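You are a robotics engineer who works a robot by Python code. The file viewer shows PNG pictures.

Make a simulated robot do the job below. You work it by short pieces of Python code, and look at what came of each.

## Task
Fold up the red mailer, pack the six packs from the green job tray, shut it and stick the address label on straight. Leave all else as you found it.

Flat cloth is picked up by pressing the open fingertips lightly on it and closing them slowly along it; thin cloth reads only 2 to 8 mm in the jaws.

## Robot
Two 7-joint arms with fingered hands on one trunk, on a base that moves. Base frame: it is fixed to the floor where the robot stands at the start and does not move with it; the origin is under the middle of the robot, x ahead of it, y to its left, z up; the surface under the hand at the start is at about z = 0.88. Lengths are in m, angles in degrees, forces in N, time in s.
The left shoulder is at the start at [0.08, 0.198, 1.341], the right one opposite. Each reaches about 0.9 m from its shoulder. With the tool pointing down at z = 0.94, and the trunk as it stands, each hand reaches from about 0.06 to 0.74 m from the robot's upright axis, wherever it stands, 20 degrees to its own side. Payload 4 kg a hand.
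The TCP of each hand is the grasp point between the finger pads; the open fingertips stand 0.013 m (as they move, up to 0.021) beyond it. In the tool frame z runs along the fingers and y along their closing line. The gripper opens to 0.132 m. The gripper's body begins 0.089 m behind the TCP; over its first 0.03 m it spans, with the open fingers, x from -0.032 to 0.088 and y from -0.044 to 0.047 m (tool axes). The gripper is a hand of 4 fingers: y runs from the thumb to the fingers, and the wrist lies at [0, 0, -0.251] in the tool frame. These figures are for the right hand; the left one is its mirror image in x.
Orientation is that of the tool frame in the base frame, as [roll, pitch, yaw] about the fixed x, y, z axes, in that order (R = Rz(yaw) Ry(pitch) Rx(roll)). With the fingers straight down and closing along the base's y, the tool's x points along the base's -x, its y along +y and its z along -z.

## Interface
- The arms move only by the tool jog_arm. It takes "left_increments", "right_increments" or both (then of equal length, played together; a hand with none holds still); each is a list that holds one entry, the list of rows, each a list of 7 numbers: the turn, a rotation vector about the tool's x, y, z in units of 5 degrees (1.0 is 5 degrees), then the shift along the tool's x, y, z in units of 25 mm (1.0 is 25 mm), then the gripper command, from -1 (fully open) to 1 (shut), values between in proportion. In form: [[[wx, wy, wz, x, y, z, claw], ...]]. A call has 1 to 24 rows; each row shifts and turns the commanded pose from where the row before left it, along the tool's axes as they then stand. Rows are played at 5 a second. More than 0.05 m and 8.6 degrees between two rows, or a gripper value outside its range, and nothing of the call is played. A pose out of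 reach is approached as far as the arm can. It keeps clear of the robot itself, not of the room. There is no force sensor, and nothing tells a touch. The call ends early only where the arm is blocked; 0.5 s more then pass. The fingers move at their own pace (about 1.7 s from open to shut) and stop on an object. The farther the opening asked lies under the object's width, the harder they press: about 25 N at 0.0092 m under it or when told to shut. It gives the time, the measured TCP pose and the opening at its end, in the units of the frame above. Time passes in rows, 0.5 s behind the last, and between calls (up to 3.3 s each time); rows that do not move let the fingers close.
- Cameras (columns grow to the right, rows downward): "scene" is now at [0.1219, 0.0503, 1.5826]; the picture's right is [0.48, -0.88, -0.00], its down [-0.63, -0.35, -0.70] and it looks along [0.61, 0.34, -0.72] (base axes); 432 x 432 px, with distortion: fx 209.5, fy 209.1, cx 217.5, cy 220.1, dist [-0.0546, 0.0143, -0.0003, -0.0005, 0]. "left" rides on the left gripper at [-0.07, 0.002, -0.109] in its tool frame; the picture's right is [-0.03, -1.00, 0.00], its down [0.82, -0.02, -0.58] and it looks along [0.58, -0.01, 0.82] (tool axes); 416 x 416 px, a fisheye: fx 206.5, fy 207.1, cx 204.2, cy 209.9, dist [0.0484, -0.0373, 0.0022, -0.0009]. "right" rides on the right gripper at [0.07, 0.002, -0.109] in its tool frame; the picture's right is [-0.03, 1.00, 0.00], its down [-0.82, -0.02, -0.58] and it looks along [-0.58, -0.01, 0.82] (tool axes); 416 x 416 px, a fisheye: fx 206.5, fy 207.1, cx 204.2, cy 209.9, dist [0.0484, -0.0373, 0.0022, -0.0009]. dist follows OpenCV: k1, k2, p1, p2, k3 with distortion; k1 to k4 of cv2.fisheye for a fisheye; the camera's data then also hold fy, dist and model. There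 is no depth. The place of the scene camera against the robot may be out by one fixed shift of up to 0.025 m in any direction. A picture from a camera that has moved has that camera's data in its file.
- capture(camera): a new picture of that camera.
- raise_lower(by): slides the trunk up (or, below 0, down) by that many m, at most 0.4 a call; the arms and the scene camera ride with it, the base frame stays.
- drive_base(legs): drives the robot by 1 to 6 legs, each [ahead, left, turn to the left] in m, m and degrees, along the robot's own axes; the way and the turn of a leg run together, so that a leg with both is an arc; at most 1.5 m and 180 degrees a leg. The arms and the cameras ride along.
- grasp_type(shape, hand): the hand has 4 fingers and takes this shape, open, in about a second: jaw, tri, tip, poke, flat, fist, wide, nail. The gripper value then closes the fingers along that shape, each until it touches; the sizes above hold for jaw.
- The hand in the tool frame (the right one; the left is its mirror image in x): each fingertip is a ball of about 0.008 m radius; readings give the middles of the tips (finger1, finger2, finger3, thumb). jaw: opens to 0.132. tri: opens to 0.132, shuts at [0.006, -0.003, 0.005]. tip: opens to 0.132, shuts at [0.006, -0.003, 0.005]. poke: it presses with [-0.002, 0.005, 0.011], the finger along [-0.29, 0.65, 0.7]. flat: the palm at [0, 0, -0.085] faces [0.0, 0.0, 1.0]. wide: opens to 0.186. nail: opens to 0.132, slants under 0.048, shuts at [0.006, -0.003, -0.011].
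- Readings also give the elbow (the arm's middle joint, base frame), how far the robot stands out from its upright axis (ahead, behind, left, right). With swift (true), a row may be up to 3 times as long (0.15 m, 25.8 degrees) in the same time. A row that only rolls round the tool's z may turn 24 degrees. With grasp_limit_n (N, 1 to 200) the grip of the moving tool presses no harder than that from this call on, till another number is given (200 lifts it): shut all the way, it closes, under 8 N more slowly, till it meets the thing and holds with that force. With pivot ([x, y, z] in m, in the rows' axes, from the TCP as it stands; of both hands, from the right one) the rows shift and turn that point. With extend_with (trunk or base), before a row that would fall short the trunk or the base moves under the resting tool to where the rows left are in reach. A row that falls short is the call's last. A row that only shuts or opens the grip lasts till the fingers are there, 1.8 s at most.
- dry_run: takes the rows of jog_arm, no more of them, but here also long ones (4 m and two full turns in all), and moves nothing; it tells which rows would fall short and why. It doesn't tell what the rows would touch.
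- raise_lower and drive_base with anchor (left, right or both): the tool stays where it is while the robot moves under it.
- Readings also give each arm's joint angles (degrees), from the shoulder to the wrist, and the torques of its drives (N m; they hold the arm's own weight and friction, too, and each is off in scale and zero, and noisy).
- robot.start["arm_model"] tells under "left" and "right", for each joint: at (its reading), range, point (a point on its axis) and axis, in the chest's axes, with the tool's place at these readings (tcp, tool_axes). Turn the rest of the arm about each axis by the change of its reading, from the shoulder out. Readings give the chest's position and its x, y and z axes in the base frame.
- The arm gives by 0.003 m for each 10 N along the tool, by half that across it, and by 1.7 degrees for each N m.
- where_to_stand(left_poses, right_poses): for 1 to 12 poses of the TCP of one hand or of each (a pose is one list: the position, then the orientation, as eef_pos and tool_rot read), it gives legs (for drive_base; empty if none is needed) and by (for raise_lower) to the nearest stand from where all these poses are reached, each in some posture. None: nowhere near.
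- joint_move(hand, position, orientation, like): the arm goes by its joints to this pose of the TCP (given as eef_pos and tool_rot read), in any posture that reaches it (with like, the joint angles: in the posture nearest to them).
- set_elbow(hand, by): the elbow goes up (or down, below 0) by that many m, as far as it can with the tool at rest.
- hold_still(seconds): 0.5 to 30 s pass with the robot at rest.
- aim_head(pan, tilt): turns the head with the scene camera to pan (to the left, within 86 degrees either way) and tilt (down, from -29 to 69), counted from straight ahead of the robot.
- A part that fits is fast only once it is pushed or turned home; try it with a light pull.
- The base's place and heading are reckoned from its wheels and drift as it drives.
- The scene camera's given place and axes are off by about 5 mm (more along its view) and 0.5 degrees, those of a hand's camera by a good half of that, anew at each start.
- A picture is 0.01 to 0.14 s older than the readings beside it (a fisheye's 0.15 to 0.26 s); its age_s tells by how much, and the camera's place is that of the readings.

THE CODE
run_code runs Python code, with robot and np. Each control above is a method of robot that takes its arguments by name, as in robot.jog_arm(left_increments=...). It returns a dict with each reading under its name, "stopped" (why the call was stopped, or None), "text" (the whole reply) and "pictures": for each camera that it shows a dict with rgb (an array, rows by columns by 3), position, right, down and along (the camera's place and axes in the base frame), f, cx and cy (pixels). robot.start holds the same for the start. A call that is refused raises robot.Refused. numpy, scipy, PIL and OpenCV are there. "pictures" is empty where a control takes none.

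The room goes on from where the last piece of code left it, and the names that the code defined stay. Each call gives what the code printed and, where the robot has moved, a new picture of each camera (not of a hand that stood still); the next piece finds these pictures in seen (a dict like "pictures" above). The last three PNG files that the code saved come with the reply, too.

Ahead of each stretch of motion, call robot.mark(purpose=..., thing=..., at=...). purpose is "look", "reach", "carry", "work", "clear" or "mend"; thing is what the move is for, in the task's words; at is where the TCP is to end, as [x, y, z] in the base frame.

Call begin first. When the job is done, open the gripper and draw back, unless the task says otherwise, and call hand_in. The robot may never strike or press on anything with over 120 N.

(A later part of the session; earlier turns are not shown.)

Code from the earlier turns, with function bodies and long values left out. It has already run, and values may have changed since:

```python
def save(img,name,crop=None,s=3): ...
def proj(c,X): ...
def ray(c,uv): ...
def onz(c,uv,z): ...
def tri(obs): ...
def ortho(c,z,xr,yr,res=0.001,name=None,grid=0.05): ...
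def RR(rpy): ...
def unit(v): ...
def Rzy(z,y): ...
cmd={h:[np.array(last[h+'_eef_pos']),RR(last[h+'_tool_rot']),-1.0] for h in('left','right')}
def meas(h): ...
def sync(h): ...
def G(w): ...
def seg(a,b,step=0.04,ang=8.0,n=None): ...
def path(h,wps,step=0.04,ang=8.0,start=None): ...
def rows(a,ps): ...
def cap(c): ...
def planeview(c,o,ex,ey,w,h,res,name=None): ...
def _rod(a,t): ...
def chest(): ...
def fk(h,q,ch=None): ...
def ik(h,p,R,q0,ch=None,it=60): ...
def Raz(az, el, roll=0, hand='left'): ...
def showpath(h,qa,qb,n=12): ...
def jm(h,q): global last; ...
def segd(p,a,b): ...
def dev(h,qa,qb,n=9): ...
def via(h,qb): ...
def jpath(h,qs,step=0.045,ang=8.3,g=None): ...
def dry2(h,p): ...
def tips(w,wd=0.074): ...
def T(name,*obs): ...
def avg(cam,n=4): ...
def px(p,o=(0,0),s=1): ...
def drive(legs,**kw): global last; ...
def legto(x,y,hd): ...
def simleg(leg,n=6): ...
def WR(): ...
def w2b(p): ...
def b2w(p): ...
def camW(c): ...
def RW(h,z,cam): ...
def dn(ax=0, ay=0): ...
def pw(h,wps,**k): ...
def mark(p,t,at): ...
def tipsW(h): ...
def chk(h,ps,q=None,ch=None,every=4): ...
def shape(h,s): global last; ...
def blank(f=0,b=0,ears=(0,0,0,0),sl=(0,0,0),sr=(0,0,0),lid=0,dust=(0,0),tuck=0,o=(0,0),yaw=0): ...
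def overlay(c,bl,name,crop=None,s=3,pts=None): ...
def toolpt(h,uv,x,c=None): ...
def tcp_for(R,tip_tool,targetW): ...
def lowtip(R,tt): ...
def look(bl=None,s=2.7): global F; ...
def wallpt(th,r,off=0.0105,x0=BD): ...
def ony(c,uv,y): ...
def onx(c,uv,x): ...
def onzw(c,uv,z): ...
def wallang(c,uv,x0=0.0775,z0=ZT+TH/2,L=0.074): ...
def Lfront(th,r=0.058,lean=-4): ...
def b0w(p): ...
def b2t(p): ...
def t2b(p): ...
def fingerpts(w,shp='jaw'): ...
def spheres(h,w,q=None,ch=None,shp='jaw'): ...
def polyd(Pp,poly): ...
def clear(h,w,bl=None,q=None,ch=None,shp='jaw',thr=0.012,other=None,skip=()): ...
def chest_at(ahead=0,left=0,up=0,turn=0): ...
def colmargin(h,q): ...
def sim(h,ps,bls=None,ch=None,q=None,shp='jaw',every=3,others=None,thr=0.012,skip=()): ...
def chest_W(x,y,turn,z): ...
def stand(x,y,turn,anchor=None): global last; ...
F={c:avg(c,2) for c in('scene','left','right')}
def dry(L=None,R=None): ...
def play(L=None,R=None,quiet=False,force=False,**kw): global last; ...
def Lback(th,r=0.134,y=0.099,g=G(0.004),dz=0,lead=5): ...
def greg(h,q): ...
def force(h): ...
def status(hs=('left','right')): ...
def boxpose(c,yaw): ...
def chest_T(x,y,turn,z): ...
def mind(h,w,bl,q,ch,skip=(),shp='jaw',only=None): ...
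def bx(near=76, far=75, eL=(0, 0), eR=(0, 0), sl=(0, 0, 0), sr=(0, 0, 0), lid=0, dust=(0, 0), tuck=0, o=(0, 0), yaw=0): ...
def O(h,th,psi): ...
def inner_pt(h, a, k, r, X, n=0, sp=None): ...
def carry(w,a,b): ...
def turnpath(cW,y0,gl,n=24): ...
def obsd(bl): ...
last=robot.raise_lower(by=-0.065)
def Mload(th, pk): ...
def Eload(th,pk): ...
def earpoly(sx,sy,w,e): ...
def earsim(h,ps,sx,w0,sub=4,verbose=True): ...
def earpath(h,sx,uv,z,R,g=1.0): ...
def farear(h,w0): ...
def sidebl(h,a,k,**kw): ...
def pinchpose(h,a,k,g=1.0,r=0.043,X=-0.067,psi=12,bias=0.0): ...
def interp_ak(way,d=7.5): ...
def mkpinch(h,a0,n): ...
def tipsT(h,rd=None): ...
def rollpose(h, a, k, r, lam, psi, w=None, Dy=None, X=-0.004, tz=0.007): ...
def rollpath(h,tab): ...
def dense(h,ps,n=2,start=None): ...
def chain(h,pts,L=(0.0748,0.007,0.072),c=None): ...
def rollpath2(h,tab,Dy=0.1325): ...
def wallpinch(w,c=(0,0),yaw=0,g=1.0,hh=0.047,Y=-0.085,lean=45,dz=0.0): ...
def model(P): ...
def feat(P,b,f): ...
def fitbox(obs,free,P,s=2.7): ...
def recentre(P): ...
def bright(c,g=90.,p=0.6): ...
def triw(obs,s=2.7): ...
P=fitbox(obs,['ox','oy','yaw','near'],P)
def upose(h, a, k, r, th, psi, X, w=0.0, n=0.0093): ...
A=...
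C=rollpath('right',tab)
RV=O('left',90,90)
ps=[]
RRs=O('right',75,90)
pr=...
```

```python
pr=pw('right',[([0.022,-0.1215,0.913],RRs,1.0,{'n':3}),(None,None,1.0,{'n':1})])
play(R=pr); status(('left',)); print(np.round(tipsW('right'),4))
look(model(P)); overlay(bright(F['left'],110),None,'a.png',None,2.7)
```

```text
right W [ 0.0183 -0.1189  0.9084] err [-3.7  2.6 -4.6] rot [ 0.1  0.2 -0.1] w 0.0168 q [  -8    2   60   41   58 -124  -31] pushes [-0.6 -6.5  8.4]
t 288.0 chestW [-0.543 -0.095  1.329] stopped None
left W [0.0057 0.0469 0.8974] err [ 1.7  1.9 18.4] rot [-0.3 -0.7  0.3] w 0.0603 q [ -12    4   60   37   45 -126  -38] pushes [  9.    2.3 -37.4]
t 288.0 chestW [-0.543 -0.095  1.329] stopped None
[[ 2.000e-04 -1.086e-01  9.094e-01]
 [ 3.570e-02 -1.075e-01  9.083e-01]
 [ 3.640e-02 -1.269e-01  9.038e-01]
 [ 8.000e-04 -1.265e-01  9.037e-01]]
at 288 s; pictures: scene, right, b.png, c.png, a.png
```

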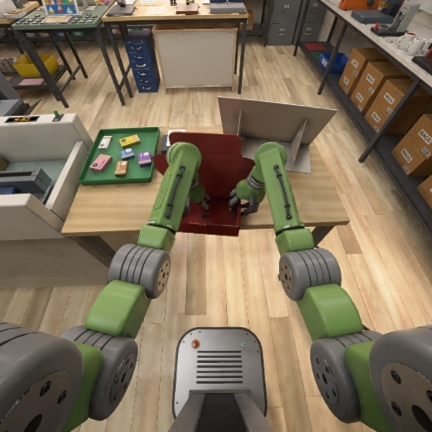

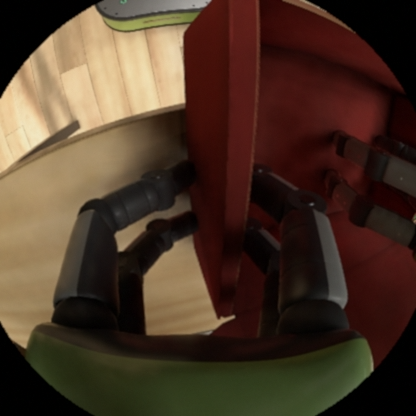

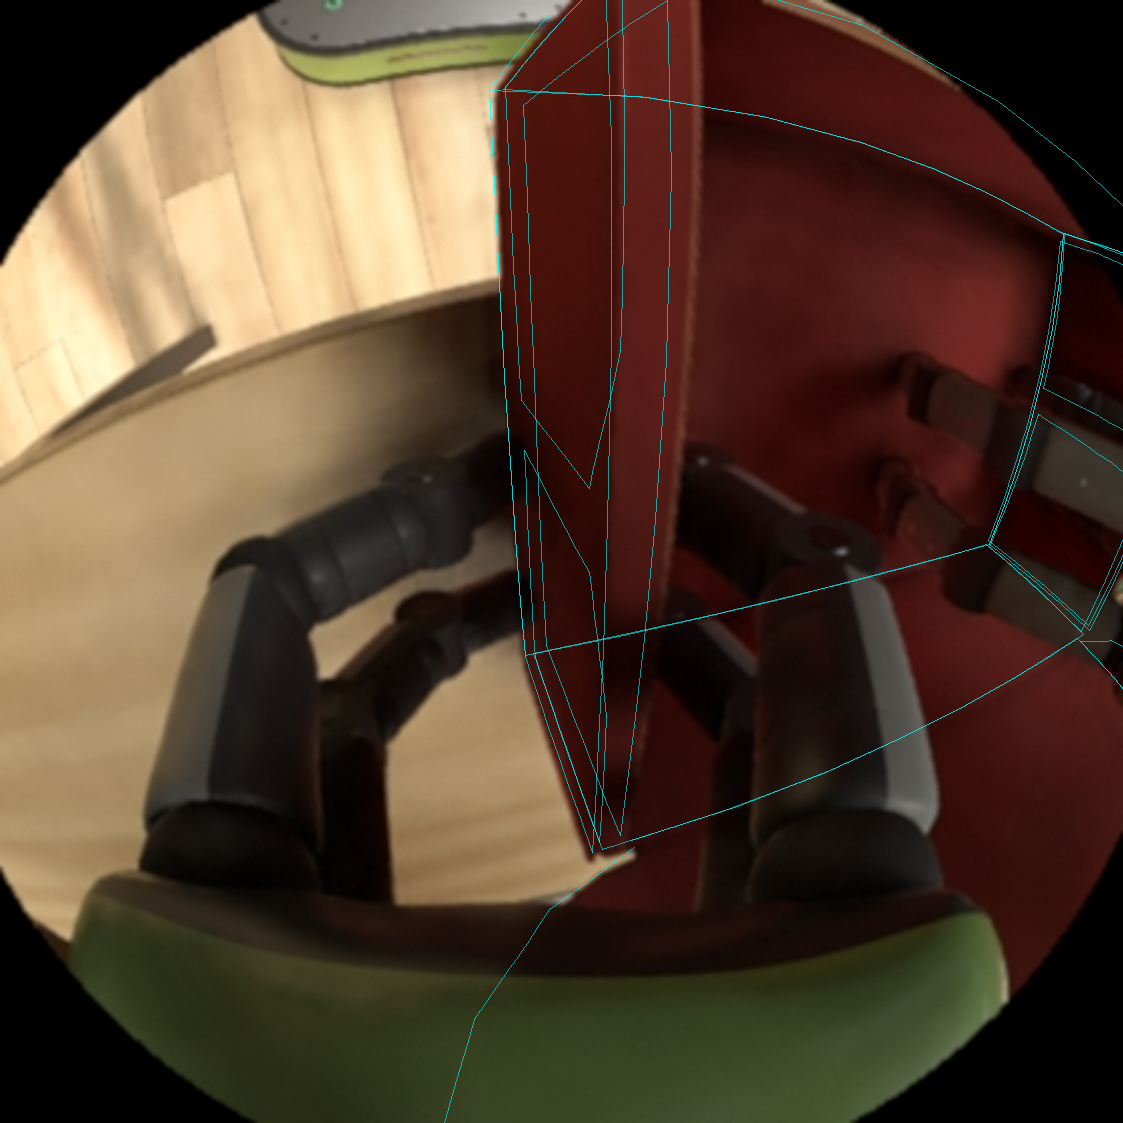

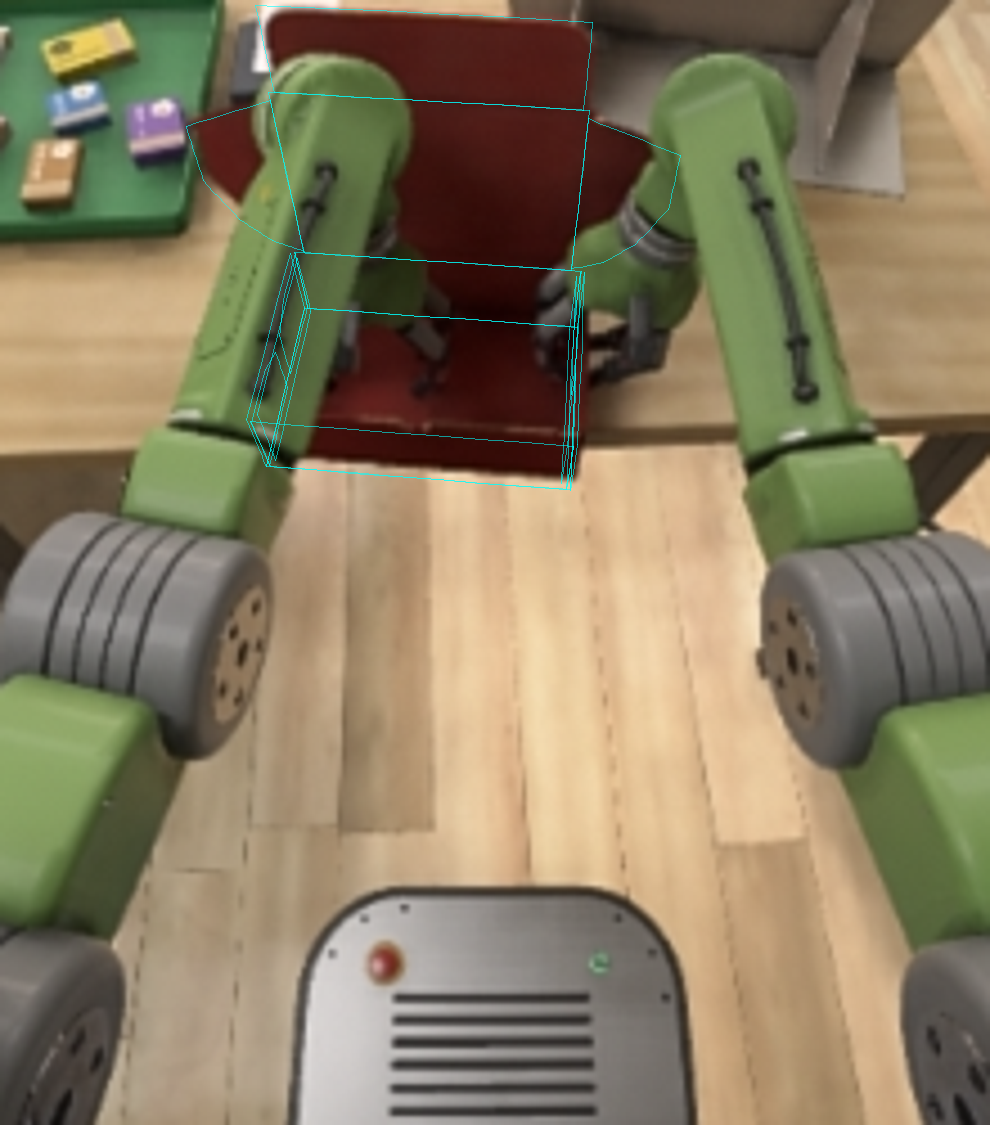

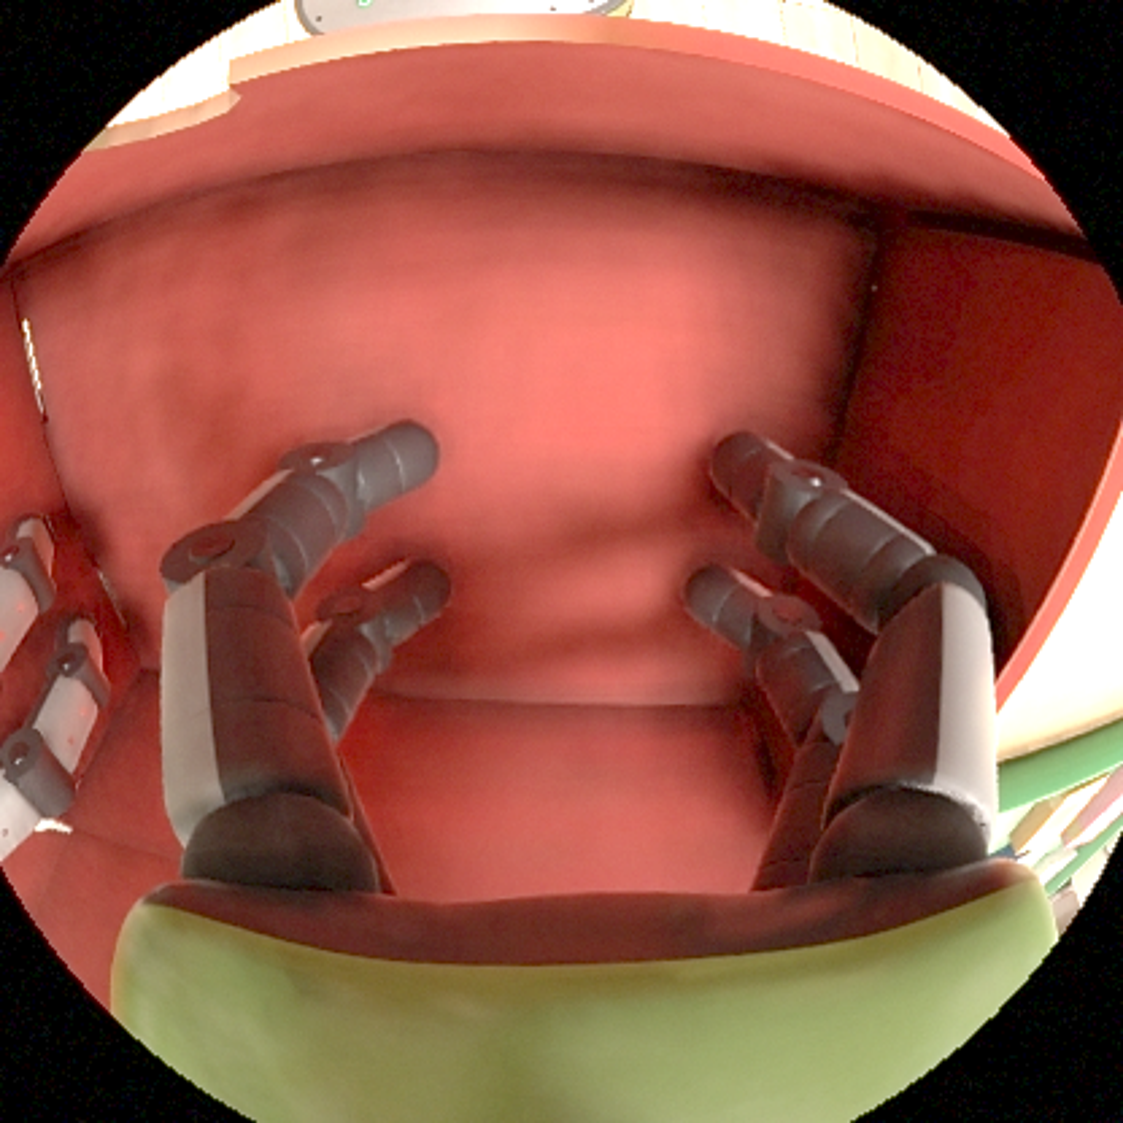

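```python
Lp=O('left',25,88)
pr=pw('right',[([0.021,-0.1195,0.9075],RRs,1.0,{'n':2})])
pl=pw('left',[([0.004,0.045,0.90],RV,None,{'n':2}),([-0.005,0.04,0.975],O('left',78,90),0.6,{'n':3}),([-0.03,0.0,1.0],O('left',48,89),1.0,{'n':4}),([-0.042,-0.075,0.995],Lp,1.0,{'n':3}),([-0.042,-0.112,0.984],Lp,1.0,{'n':2})])
SR=spheres('right',[*meas('right'),G(0.012)],np.array(last['right_joint angles']))[0]
sim('left',pl[3:],model(P),every=4,others=[SR])
mark('reach','right inner wall of the mailer',b2w(pl[-1][0]))
play(L=pl,R=pr); print(np.round(tipsW('left'),4)); print(np.round(tipsW('right'),4))
look(model(P))
```

```text
l 0 [-0.002  0.042  0.95 ] [  -8    3   69   34   58 -135  -34]   
l 4 [-0.024  0.01   0.994] [   1   -6   79   32   86 -134  -36]   
l 8 [-0.042 -0.075  0.995] [   1  -12   72   35  105 -117  -49]   
l 9 [-0.042 -0.094  0.99 ] [  -1  -12   71   35  103 -114  -50]   tip-OTHER 6
l 10 [-0.042 -0.112  0.984] [  -4  -12   70   36  101 -110  -51]   tip-innerL 12 | dist-OTHER 4
left W [-0.0431 -0.1092  0.9825] err [-1.1  2.8 -1.5] rot [-0.1  0.   0.1] w 0.0002 q [  -4  -15   73   36  101 -110  -52] pushes [-1.   0.2  0.7]
right W [ 0.0201 -0.119   0.9069] err [-0.9  0.5 -0.6] rot [ 0.1  0.1 -0. ] w 0.0176 q [  -8    1   61   41   58 -124  -31] pushes [-0.8  0.6 -0.7]
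t 292.0 chestW [-0.539 -0.095  1.329] stopped None
[[-0.0613 -0.1162  0.9853]
 [-0.0242 -0.1159  0.9857]
 [-0.0253 -0.1116  0.9784]
 [-0.0604 -0.1132  0.9764]]
[[ 0.0023 -0.1085  0.9083]
 [ 0.0379 -0.1101  0.9077]
 [ 0.0382 -0.127   0.9024]
 [ 0.0026 -0.1267  0.9022]]
at 292 s; pictures: scene, left, a.png, b.png, c.png
```

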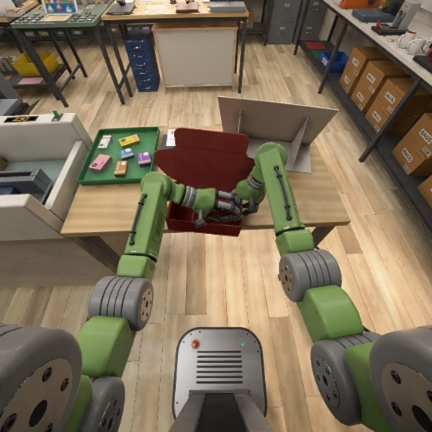

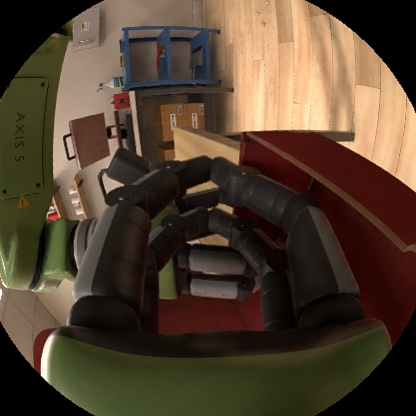

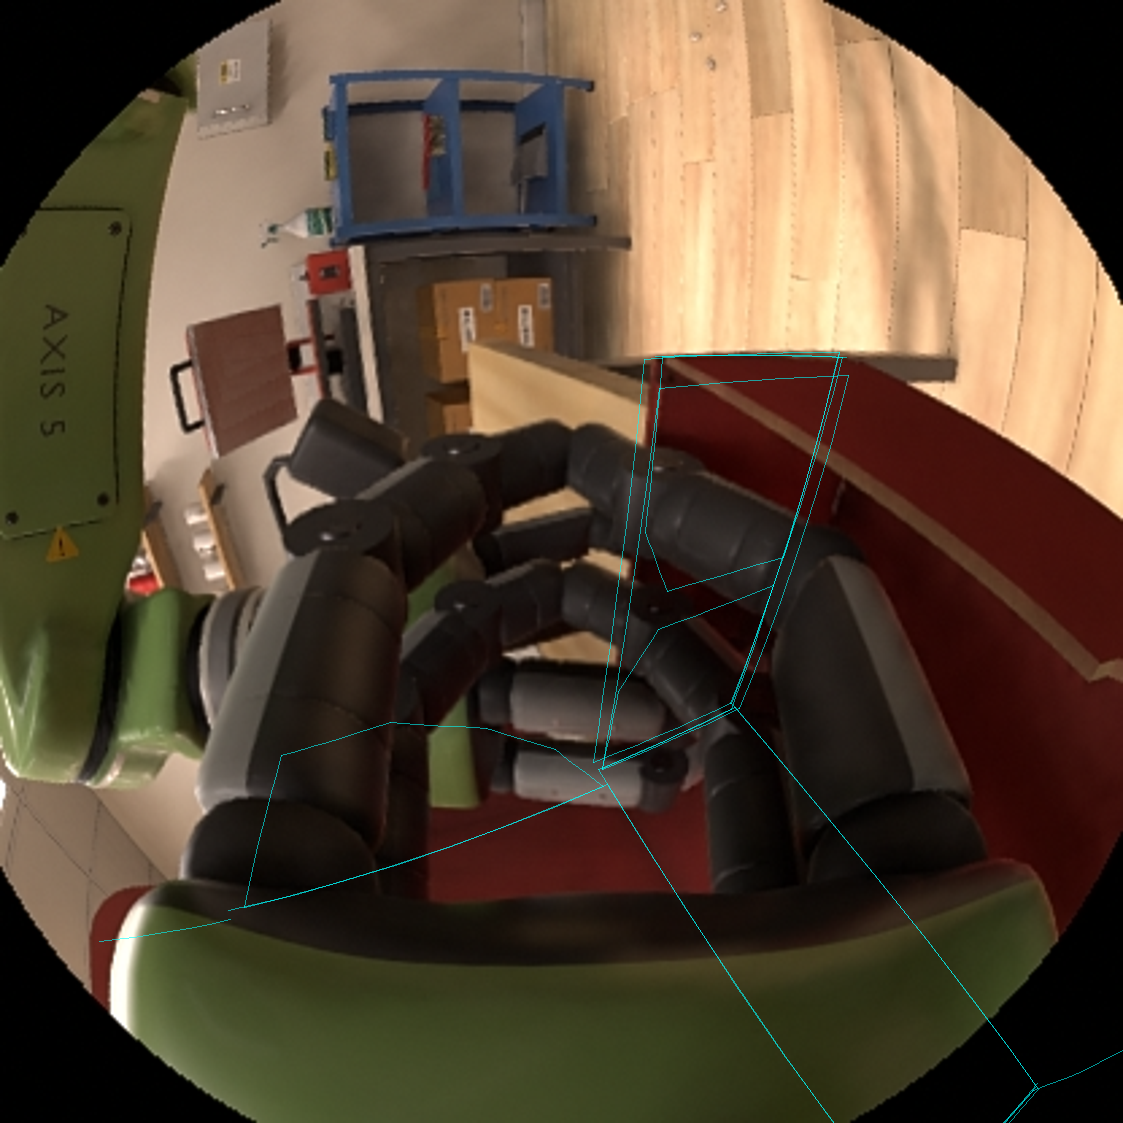

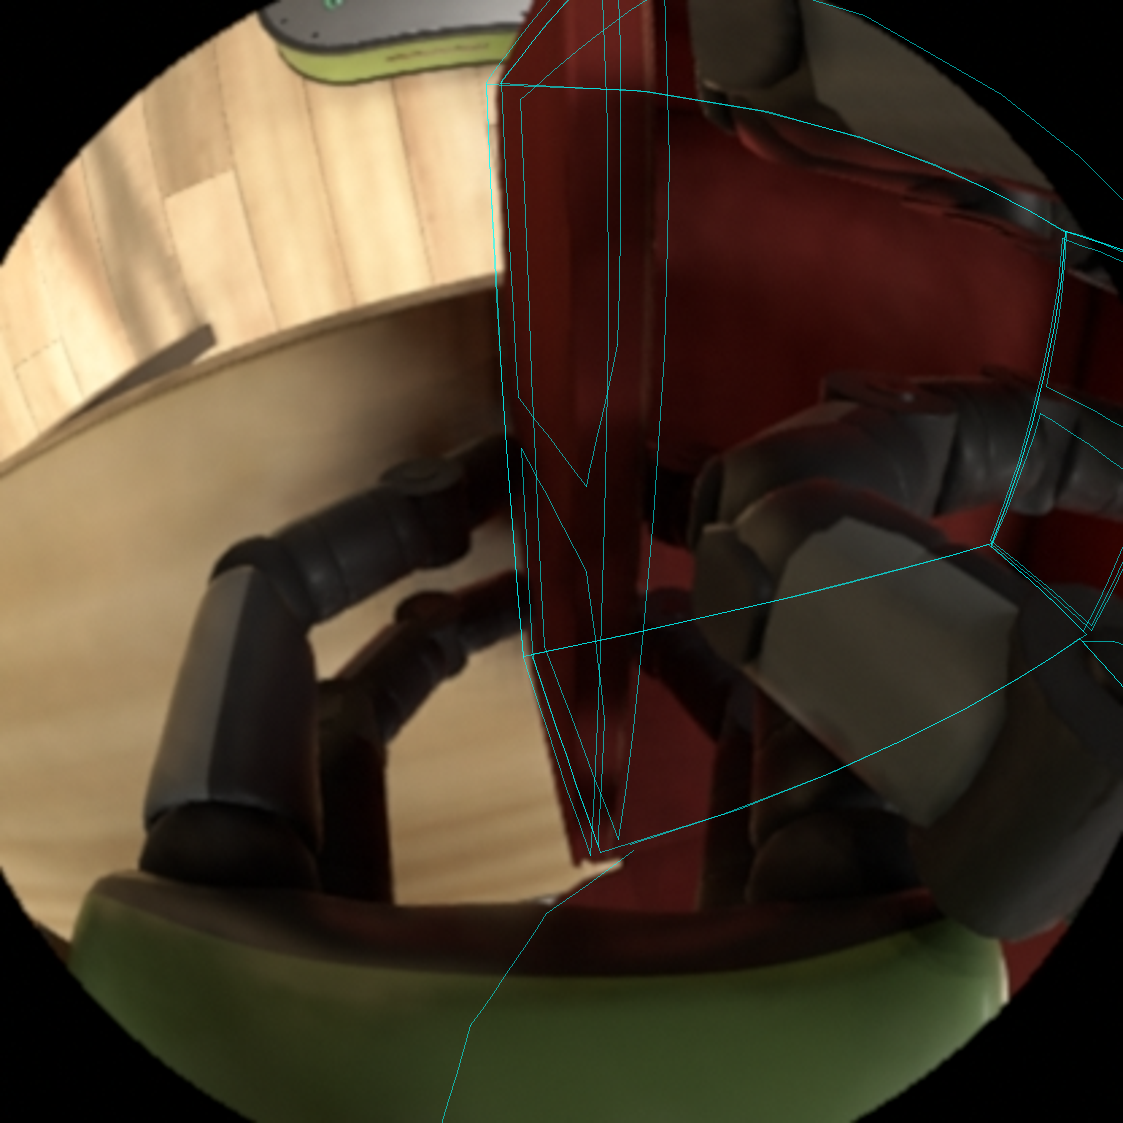

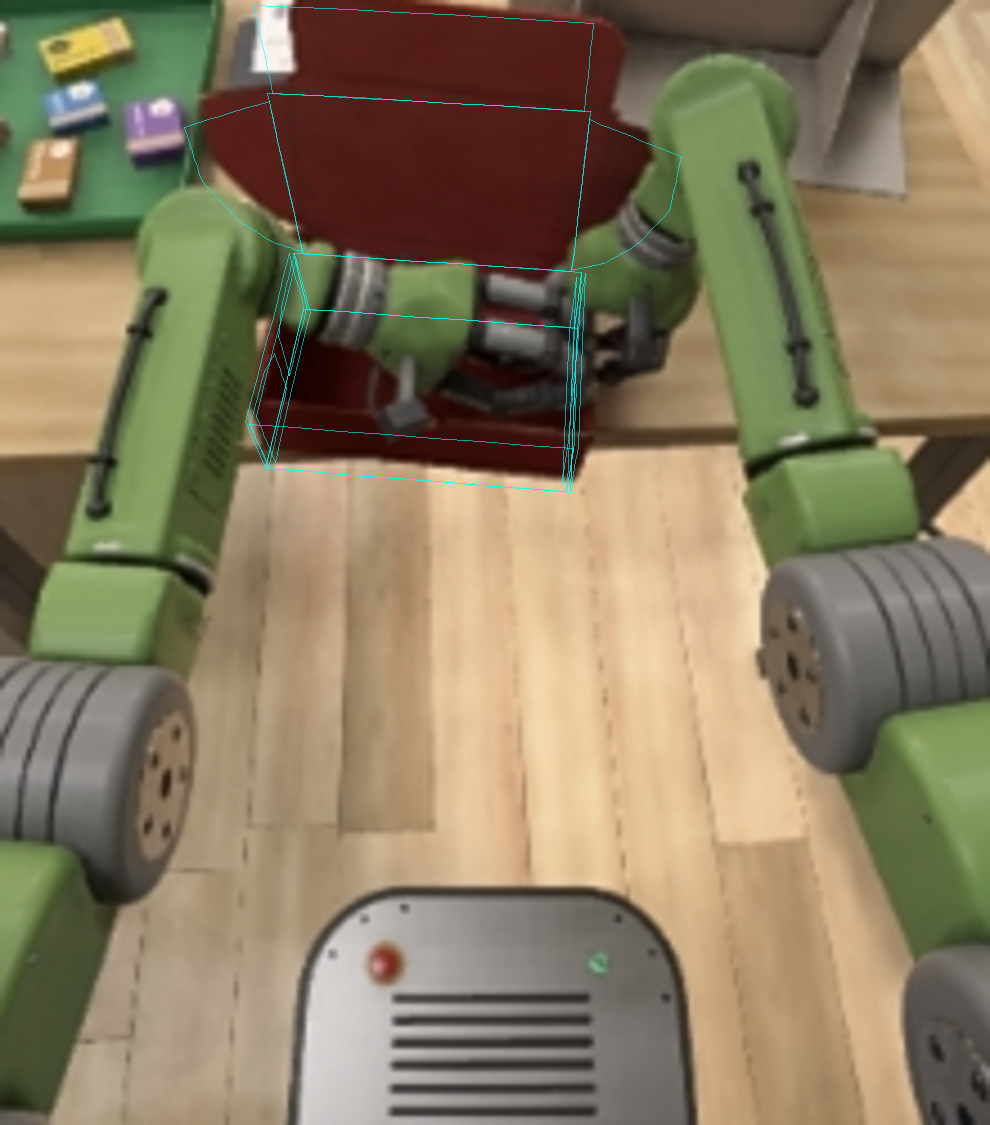

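```python
pl=pw('left',[([-0.041,-0.118,0.98],Lp,1.0,{'n':1}),([-0.041,-0.1185,0.956],Lp,1.0,{'n':4})])
mark('work','right inner wall of the mailer',b2w(pl[-1][0]))
play(L=pl); status(('right',)); print(np.round(tipsW('left'),4))
play(R=[list(cmd['right'])]*2,grasp_limit_n=8,quiet=True)
pl=pw('left',[([-0.04,-0.1185,0.946],Lp,1.0,{'n':3}),(None,None,1.0,{'n':1})])
play(L=pl); status(('right',)); print(np.round(tipsW('left'),4)); print(np.round(tipsW('right'),4))
look(model(P))
```

```text
left W [-0.0411 -0.1178  0.9661] err [-0.1  0.7 10.1] rot [-0.8 -0.3  0.3] w 0.0002 q [  -4  -13   69   35  100 -107  -56] pushes [  3.   -0.1 -19.3]
t 293.5 chestW [-0.542 -0.096  1.328] stopped None
right W [ 0.0201 -0.1184  0.9069] err [-0.9  1.1 -0.6] rot [-0.1  0.  -0.1] w 0.0176 q [  -8    2   60   41   58 -124  -31] pushes [-2.6  0.9  1. ]
t 293.5 chestW [-0.542 -0.096  1.328] stopped None
[[-0.0587 -0.1279  0.9722]
 [-0.0227 -0.1259  0.9721]
 [-0.0225 -0.1199  0.9652]
 [-0.0584 -0.1214  0.9652]]
left W [-0.0392 -0.1151  0.9595] err [ 0.8  3.4 13.5] rot [-0.8 -0.4  0.5] w 0.0002 q [  -4  -12   68   34  100 -107  -57] pushes [  6.4  -0.8 -27.3]
t 295.8 chestW [-0.542 -0.096  1.329] stopped None
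right W [ 0.0198 -0.1182  0.9068] err [-1.2  1.3 -0.7] rot [ 0.   0.  -0.1] w 0.0175 q [  -8    2   60   41   58 -124  -31] pushes [-5.3  1.5  1.3]
t 295.8 chestW [-0.542 -0.096  1.329] stopped None
[[-0.0571 -0.1268  0.9671]
 [-0.0211 -0.1255  0.9682]
 [-0.0216 -0.1167  0.9632]
 [-0.0574 -0.1182  0.963 ]]
[[ 0.0023 -0.1057  0.9064]
 [ 0.0373 -0.106   0.9067]
 [ 0.037  -0.1271  0.902 ]
 [ 0.0014 -0.1287  0.9004]]
at 296 s; pictures: scene, left, a.png, b.png, c.png
```

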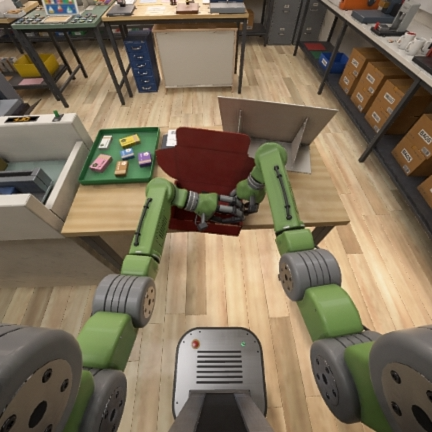

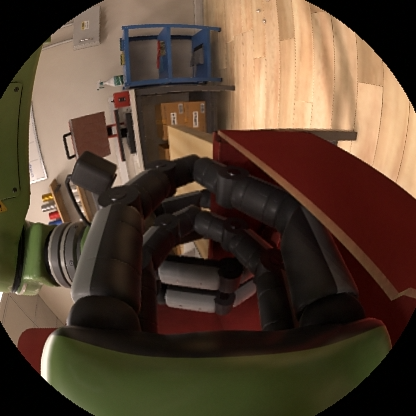

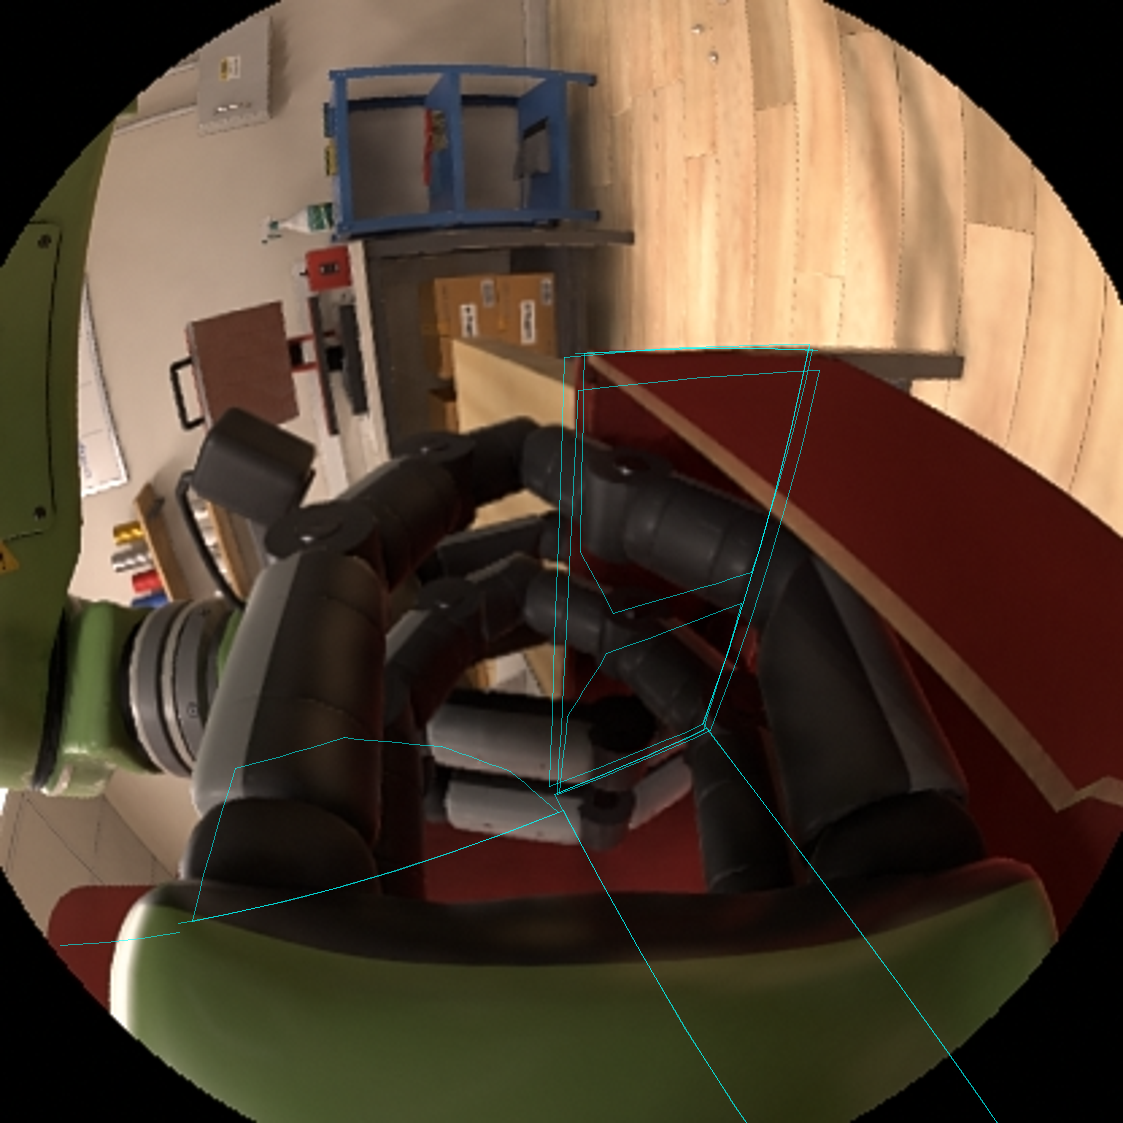

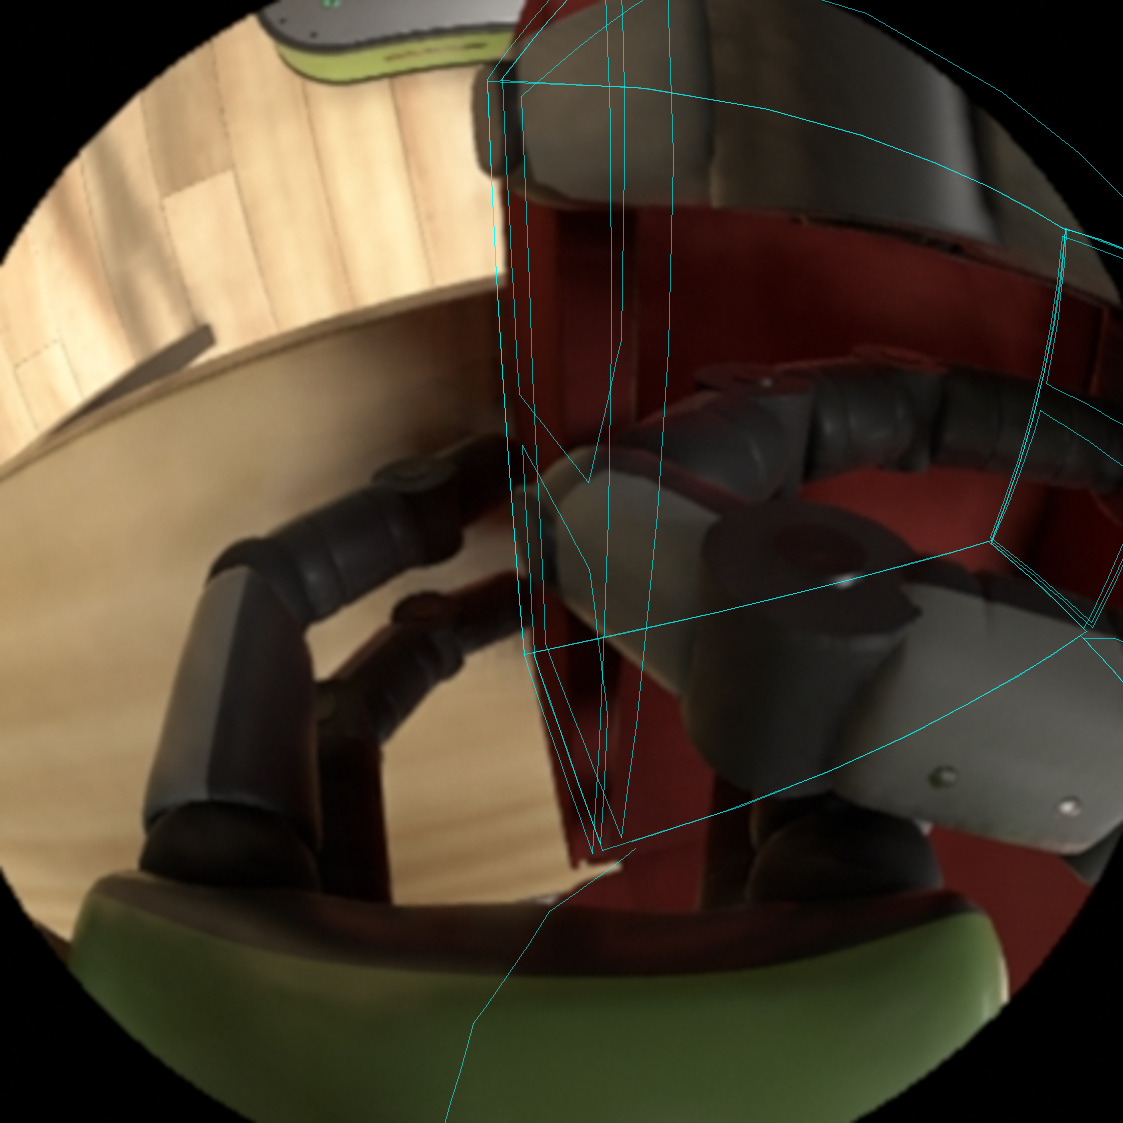

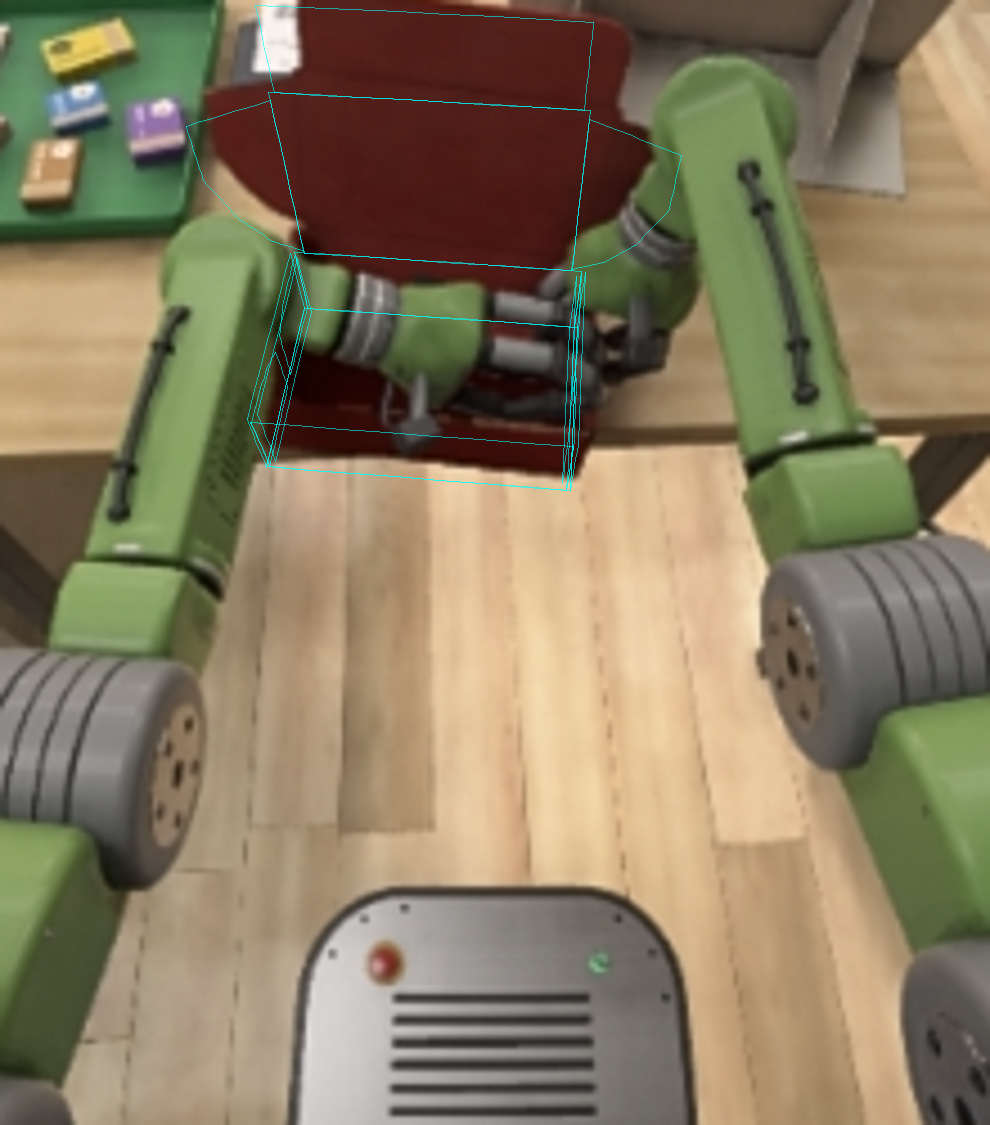

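```python
pl=pw('left',[([-0.042,-0.117,0.98],Lp,1.0,{'n':3}),([-0.045,-0.06,1.0],O('left',30,88),None,{'n':2}),([-0.04,0.04,1.01],O('left',45,88),None,{'n':3})])
pr=[list(cmd['right'])]*4+pw('right',[([0.021,-0.116,0.9075],O('right',82,90),G(0.034),{'n':1}),(None,None,None,{'n':3})])
mark('clear','right inner wall of the mailer',b2w(pl[-1][0]))
play(L=pl,R=pr); print(np.round(tipsW('right'),4))
look(model(P)); overlay(bright(F['left'],130),None,'a.png',(60,40,280,260),5)
```

```text
left W [-0.0429  0.0423  1.0124] err [-2.9  2.3  2.4] rot [-0.1  0.2  0.1] w 0.0002 q [  10  -12   86   31  100 -139  -37] pushes [ 0.5 -0.  -0.2]
right W [ 0.0178 -0.1155  0.9099] err [-3.2  0.5  2.4] rot [ 0.   0.1 -0.2] w 0.0343 q [ -12    3   62   40   53 -127  -27] pushes [ 0.5 -0.  -0.1]
t 298.8 chestW [-0.538 -0.096  1.328] stopped None
[[-1.000e-04 -8.970e-02  9.087e-01]
 [ 3.630e-02 -9.070e-02  9.079e-01]
 [ 3.620e-02 -1.388e-01  9.020e-01]
 [ 0.000e+00 -1.391e-01  9.015e-01]]
at 299 s; pictures: scene, right, left, b.png, c.png, a.png
```

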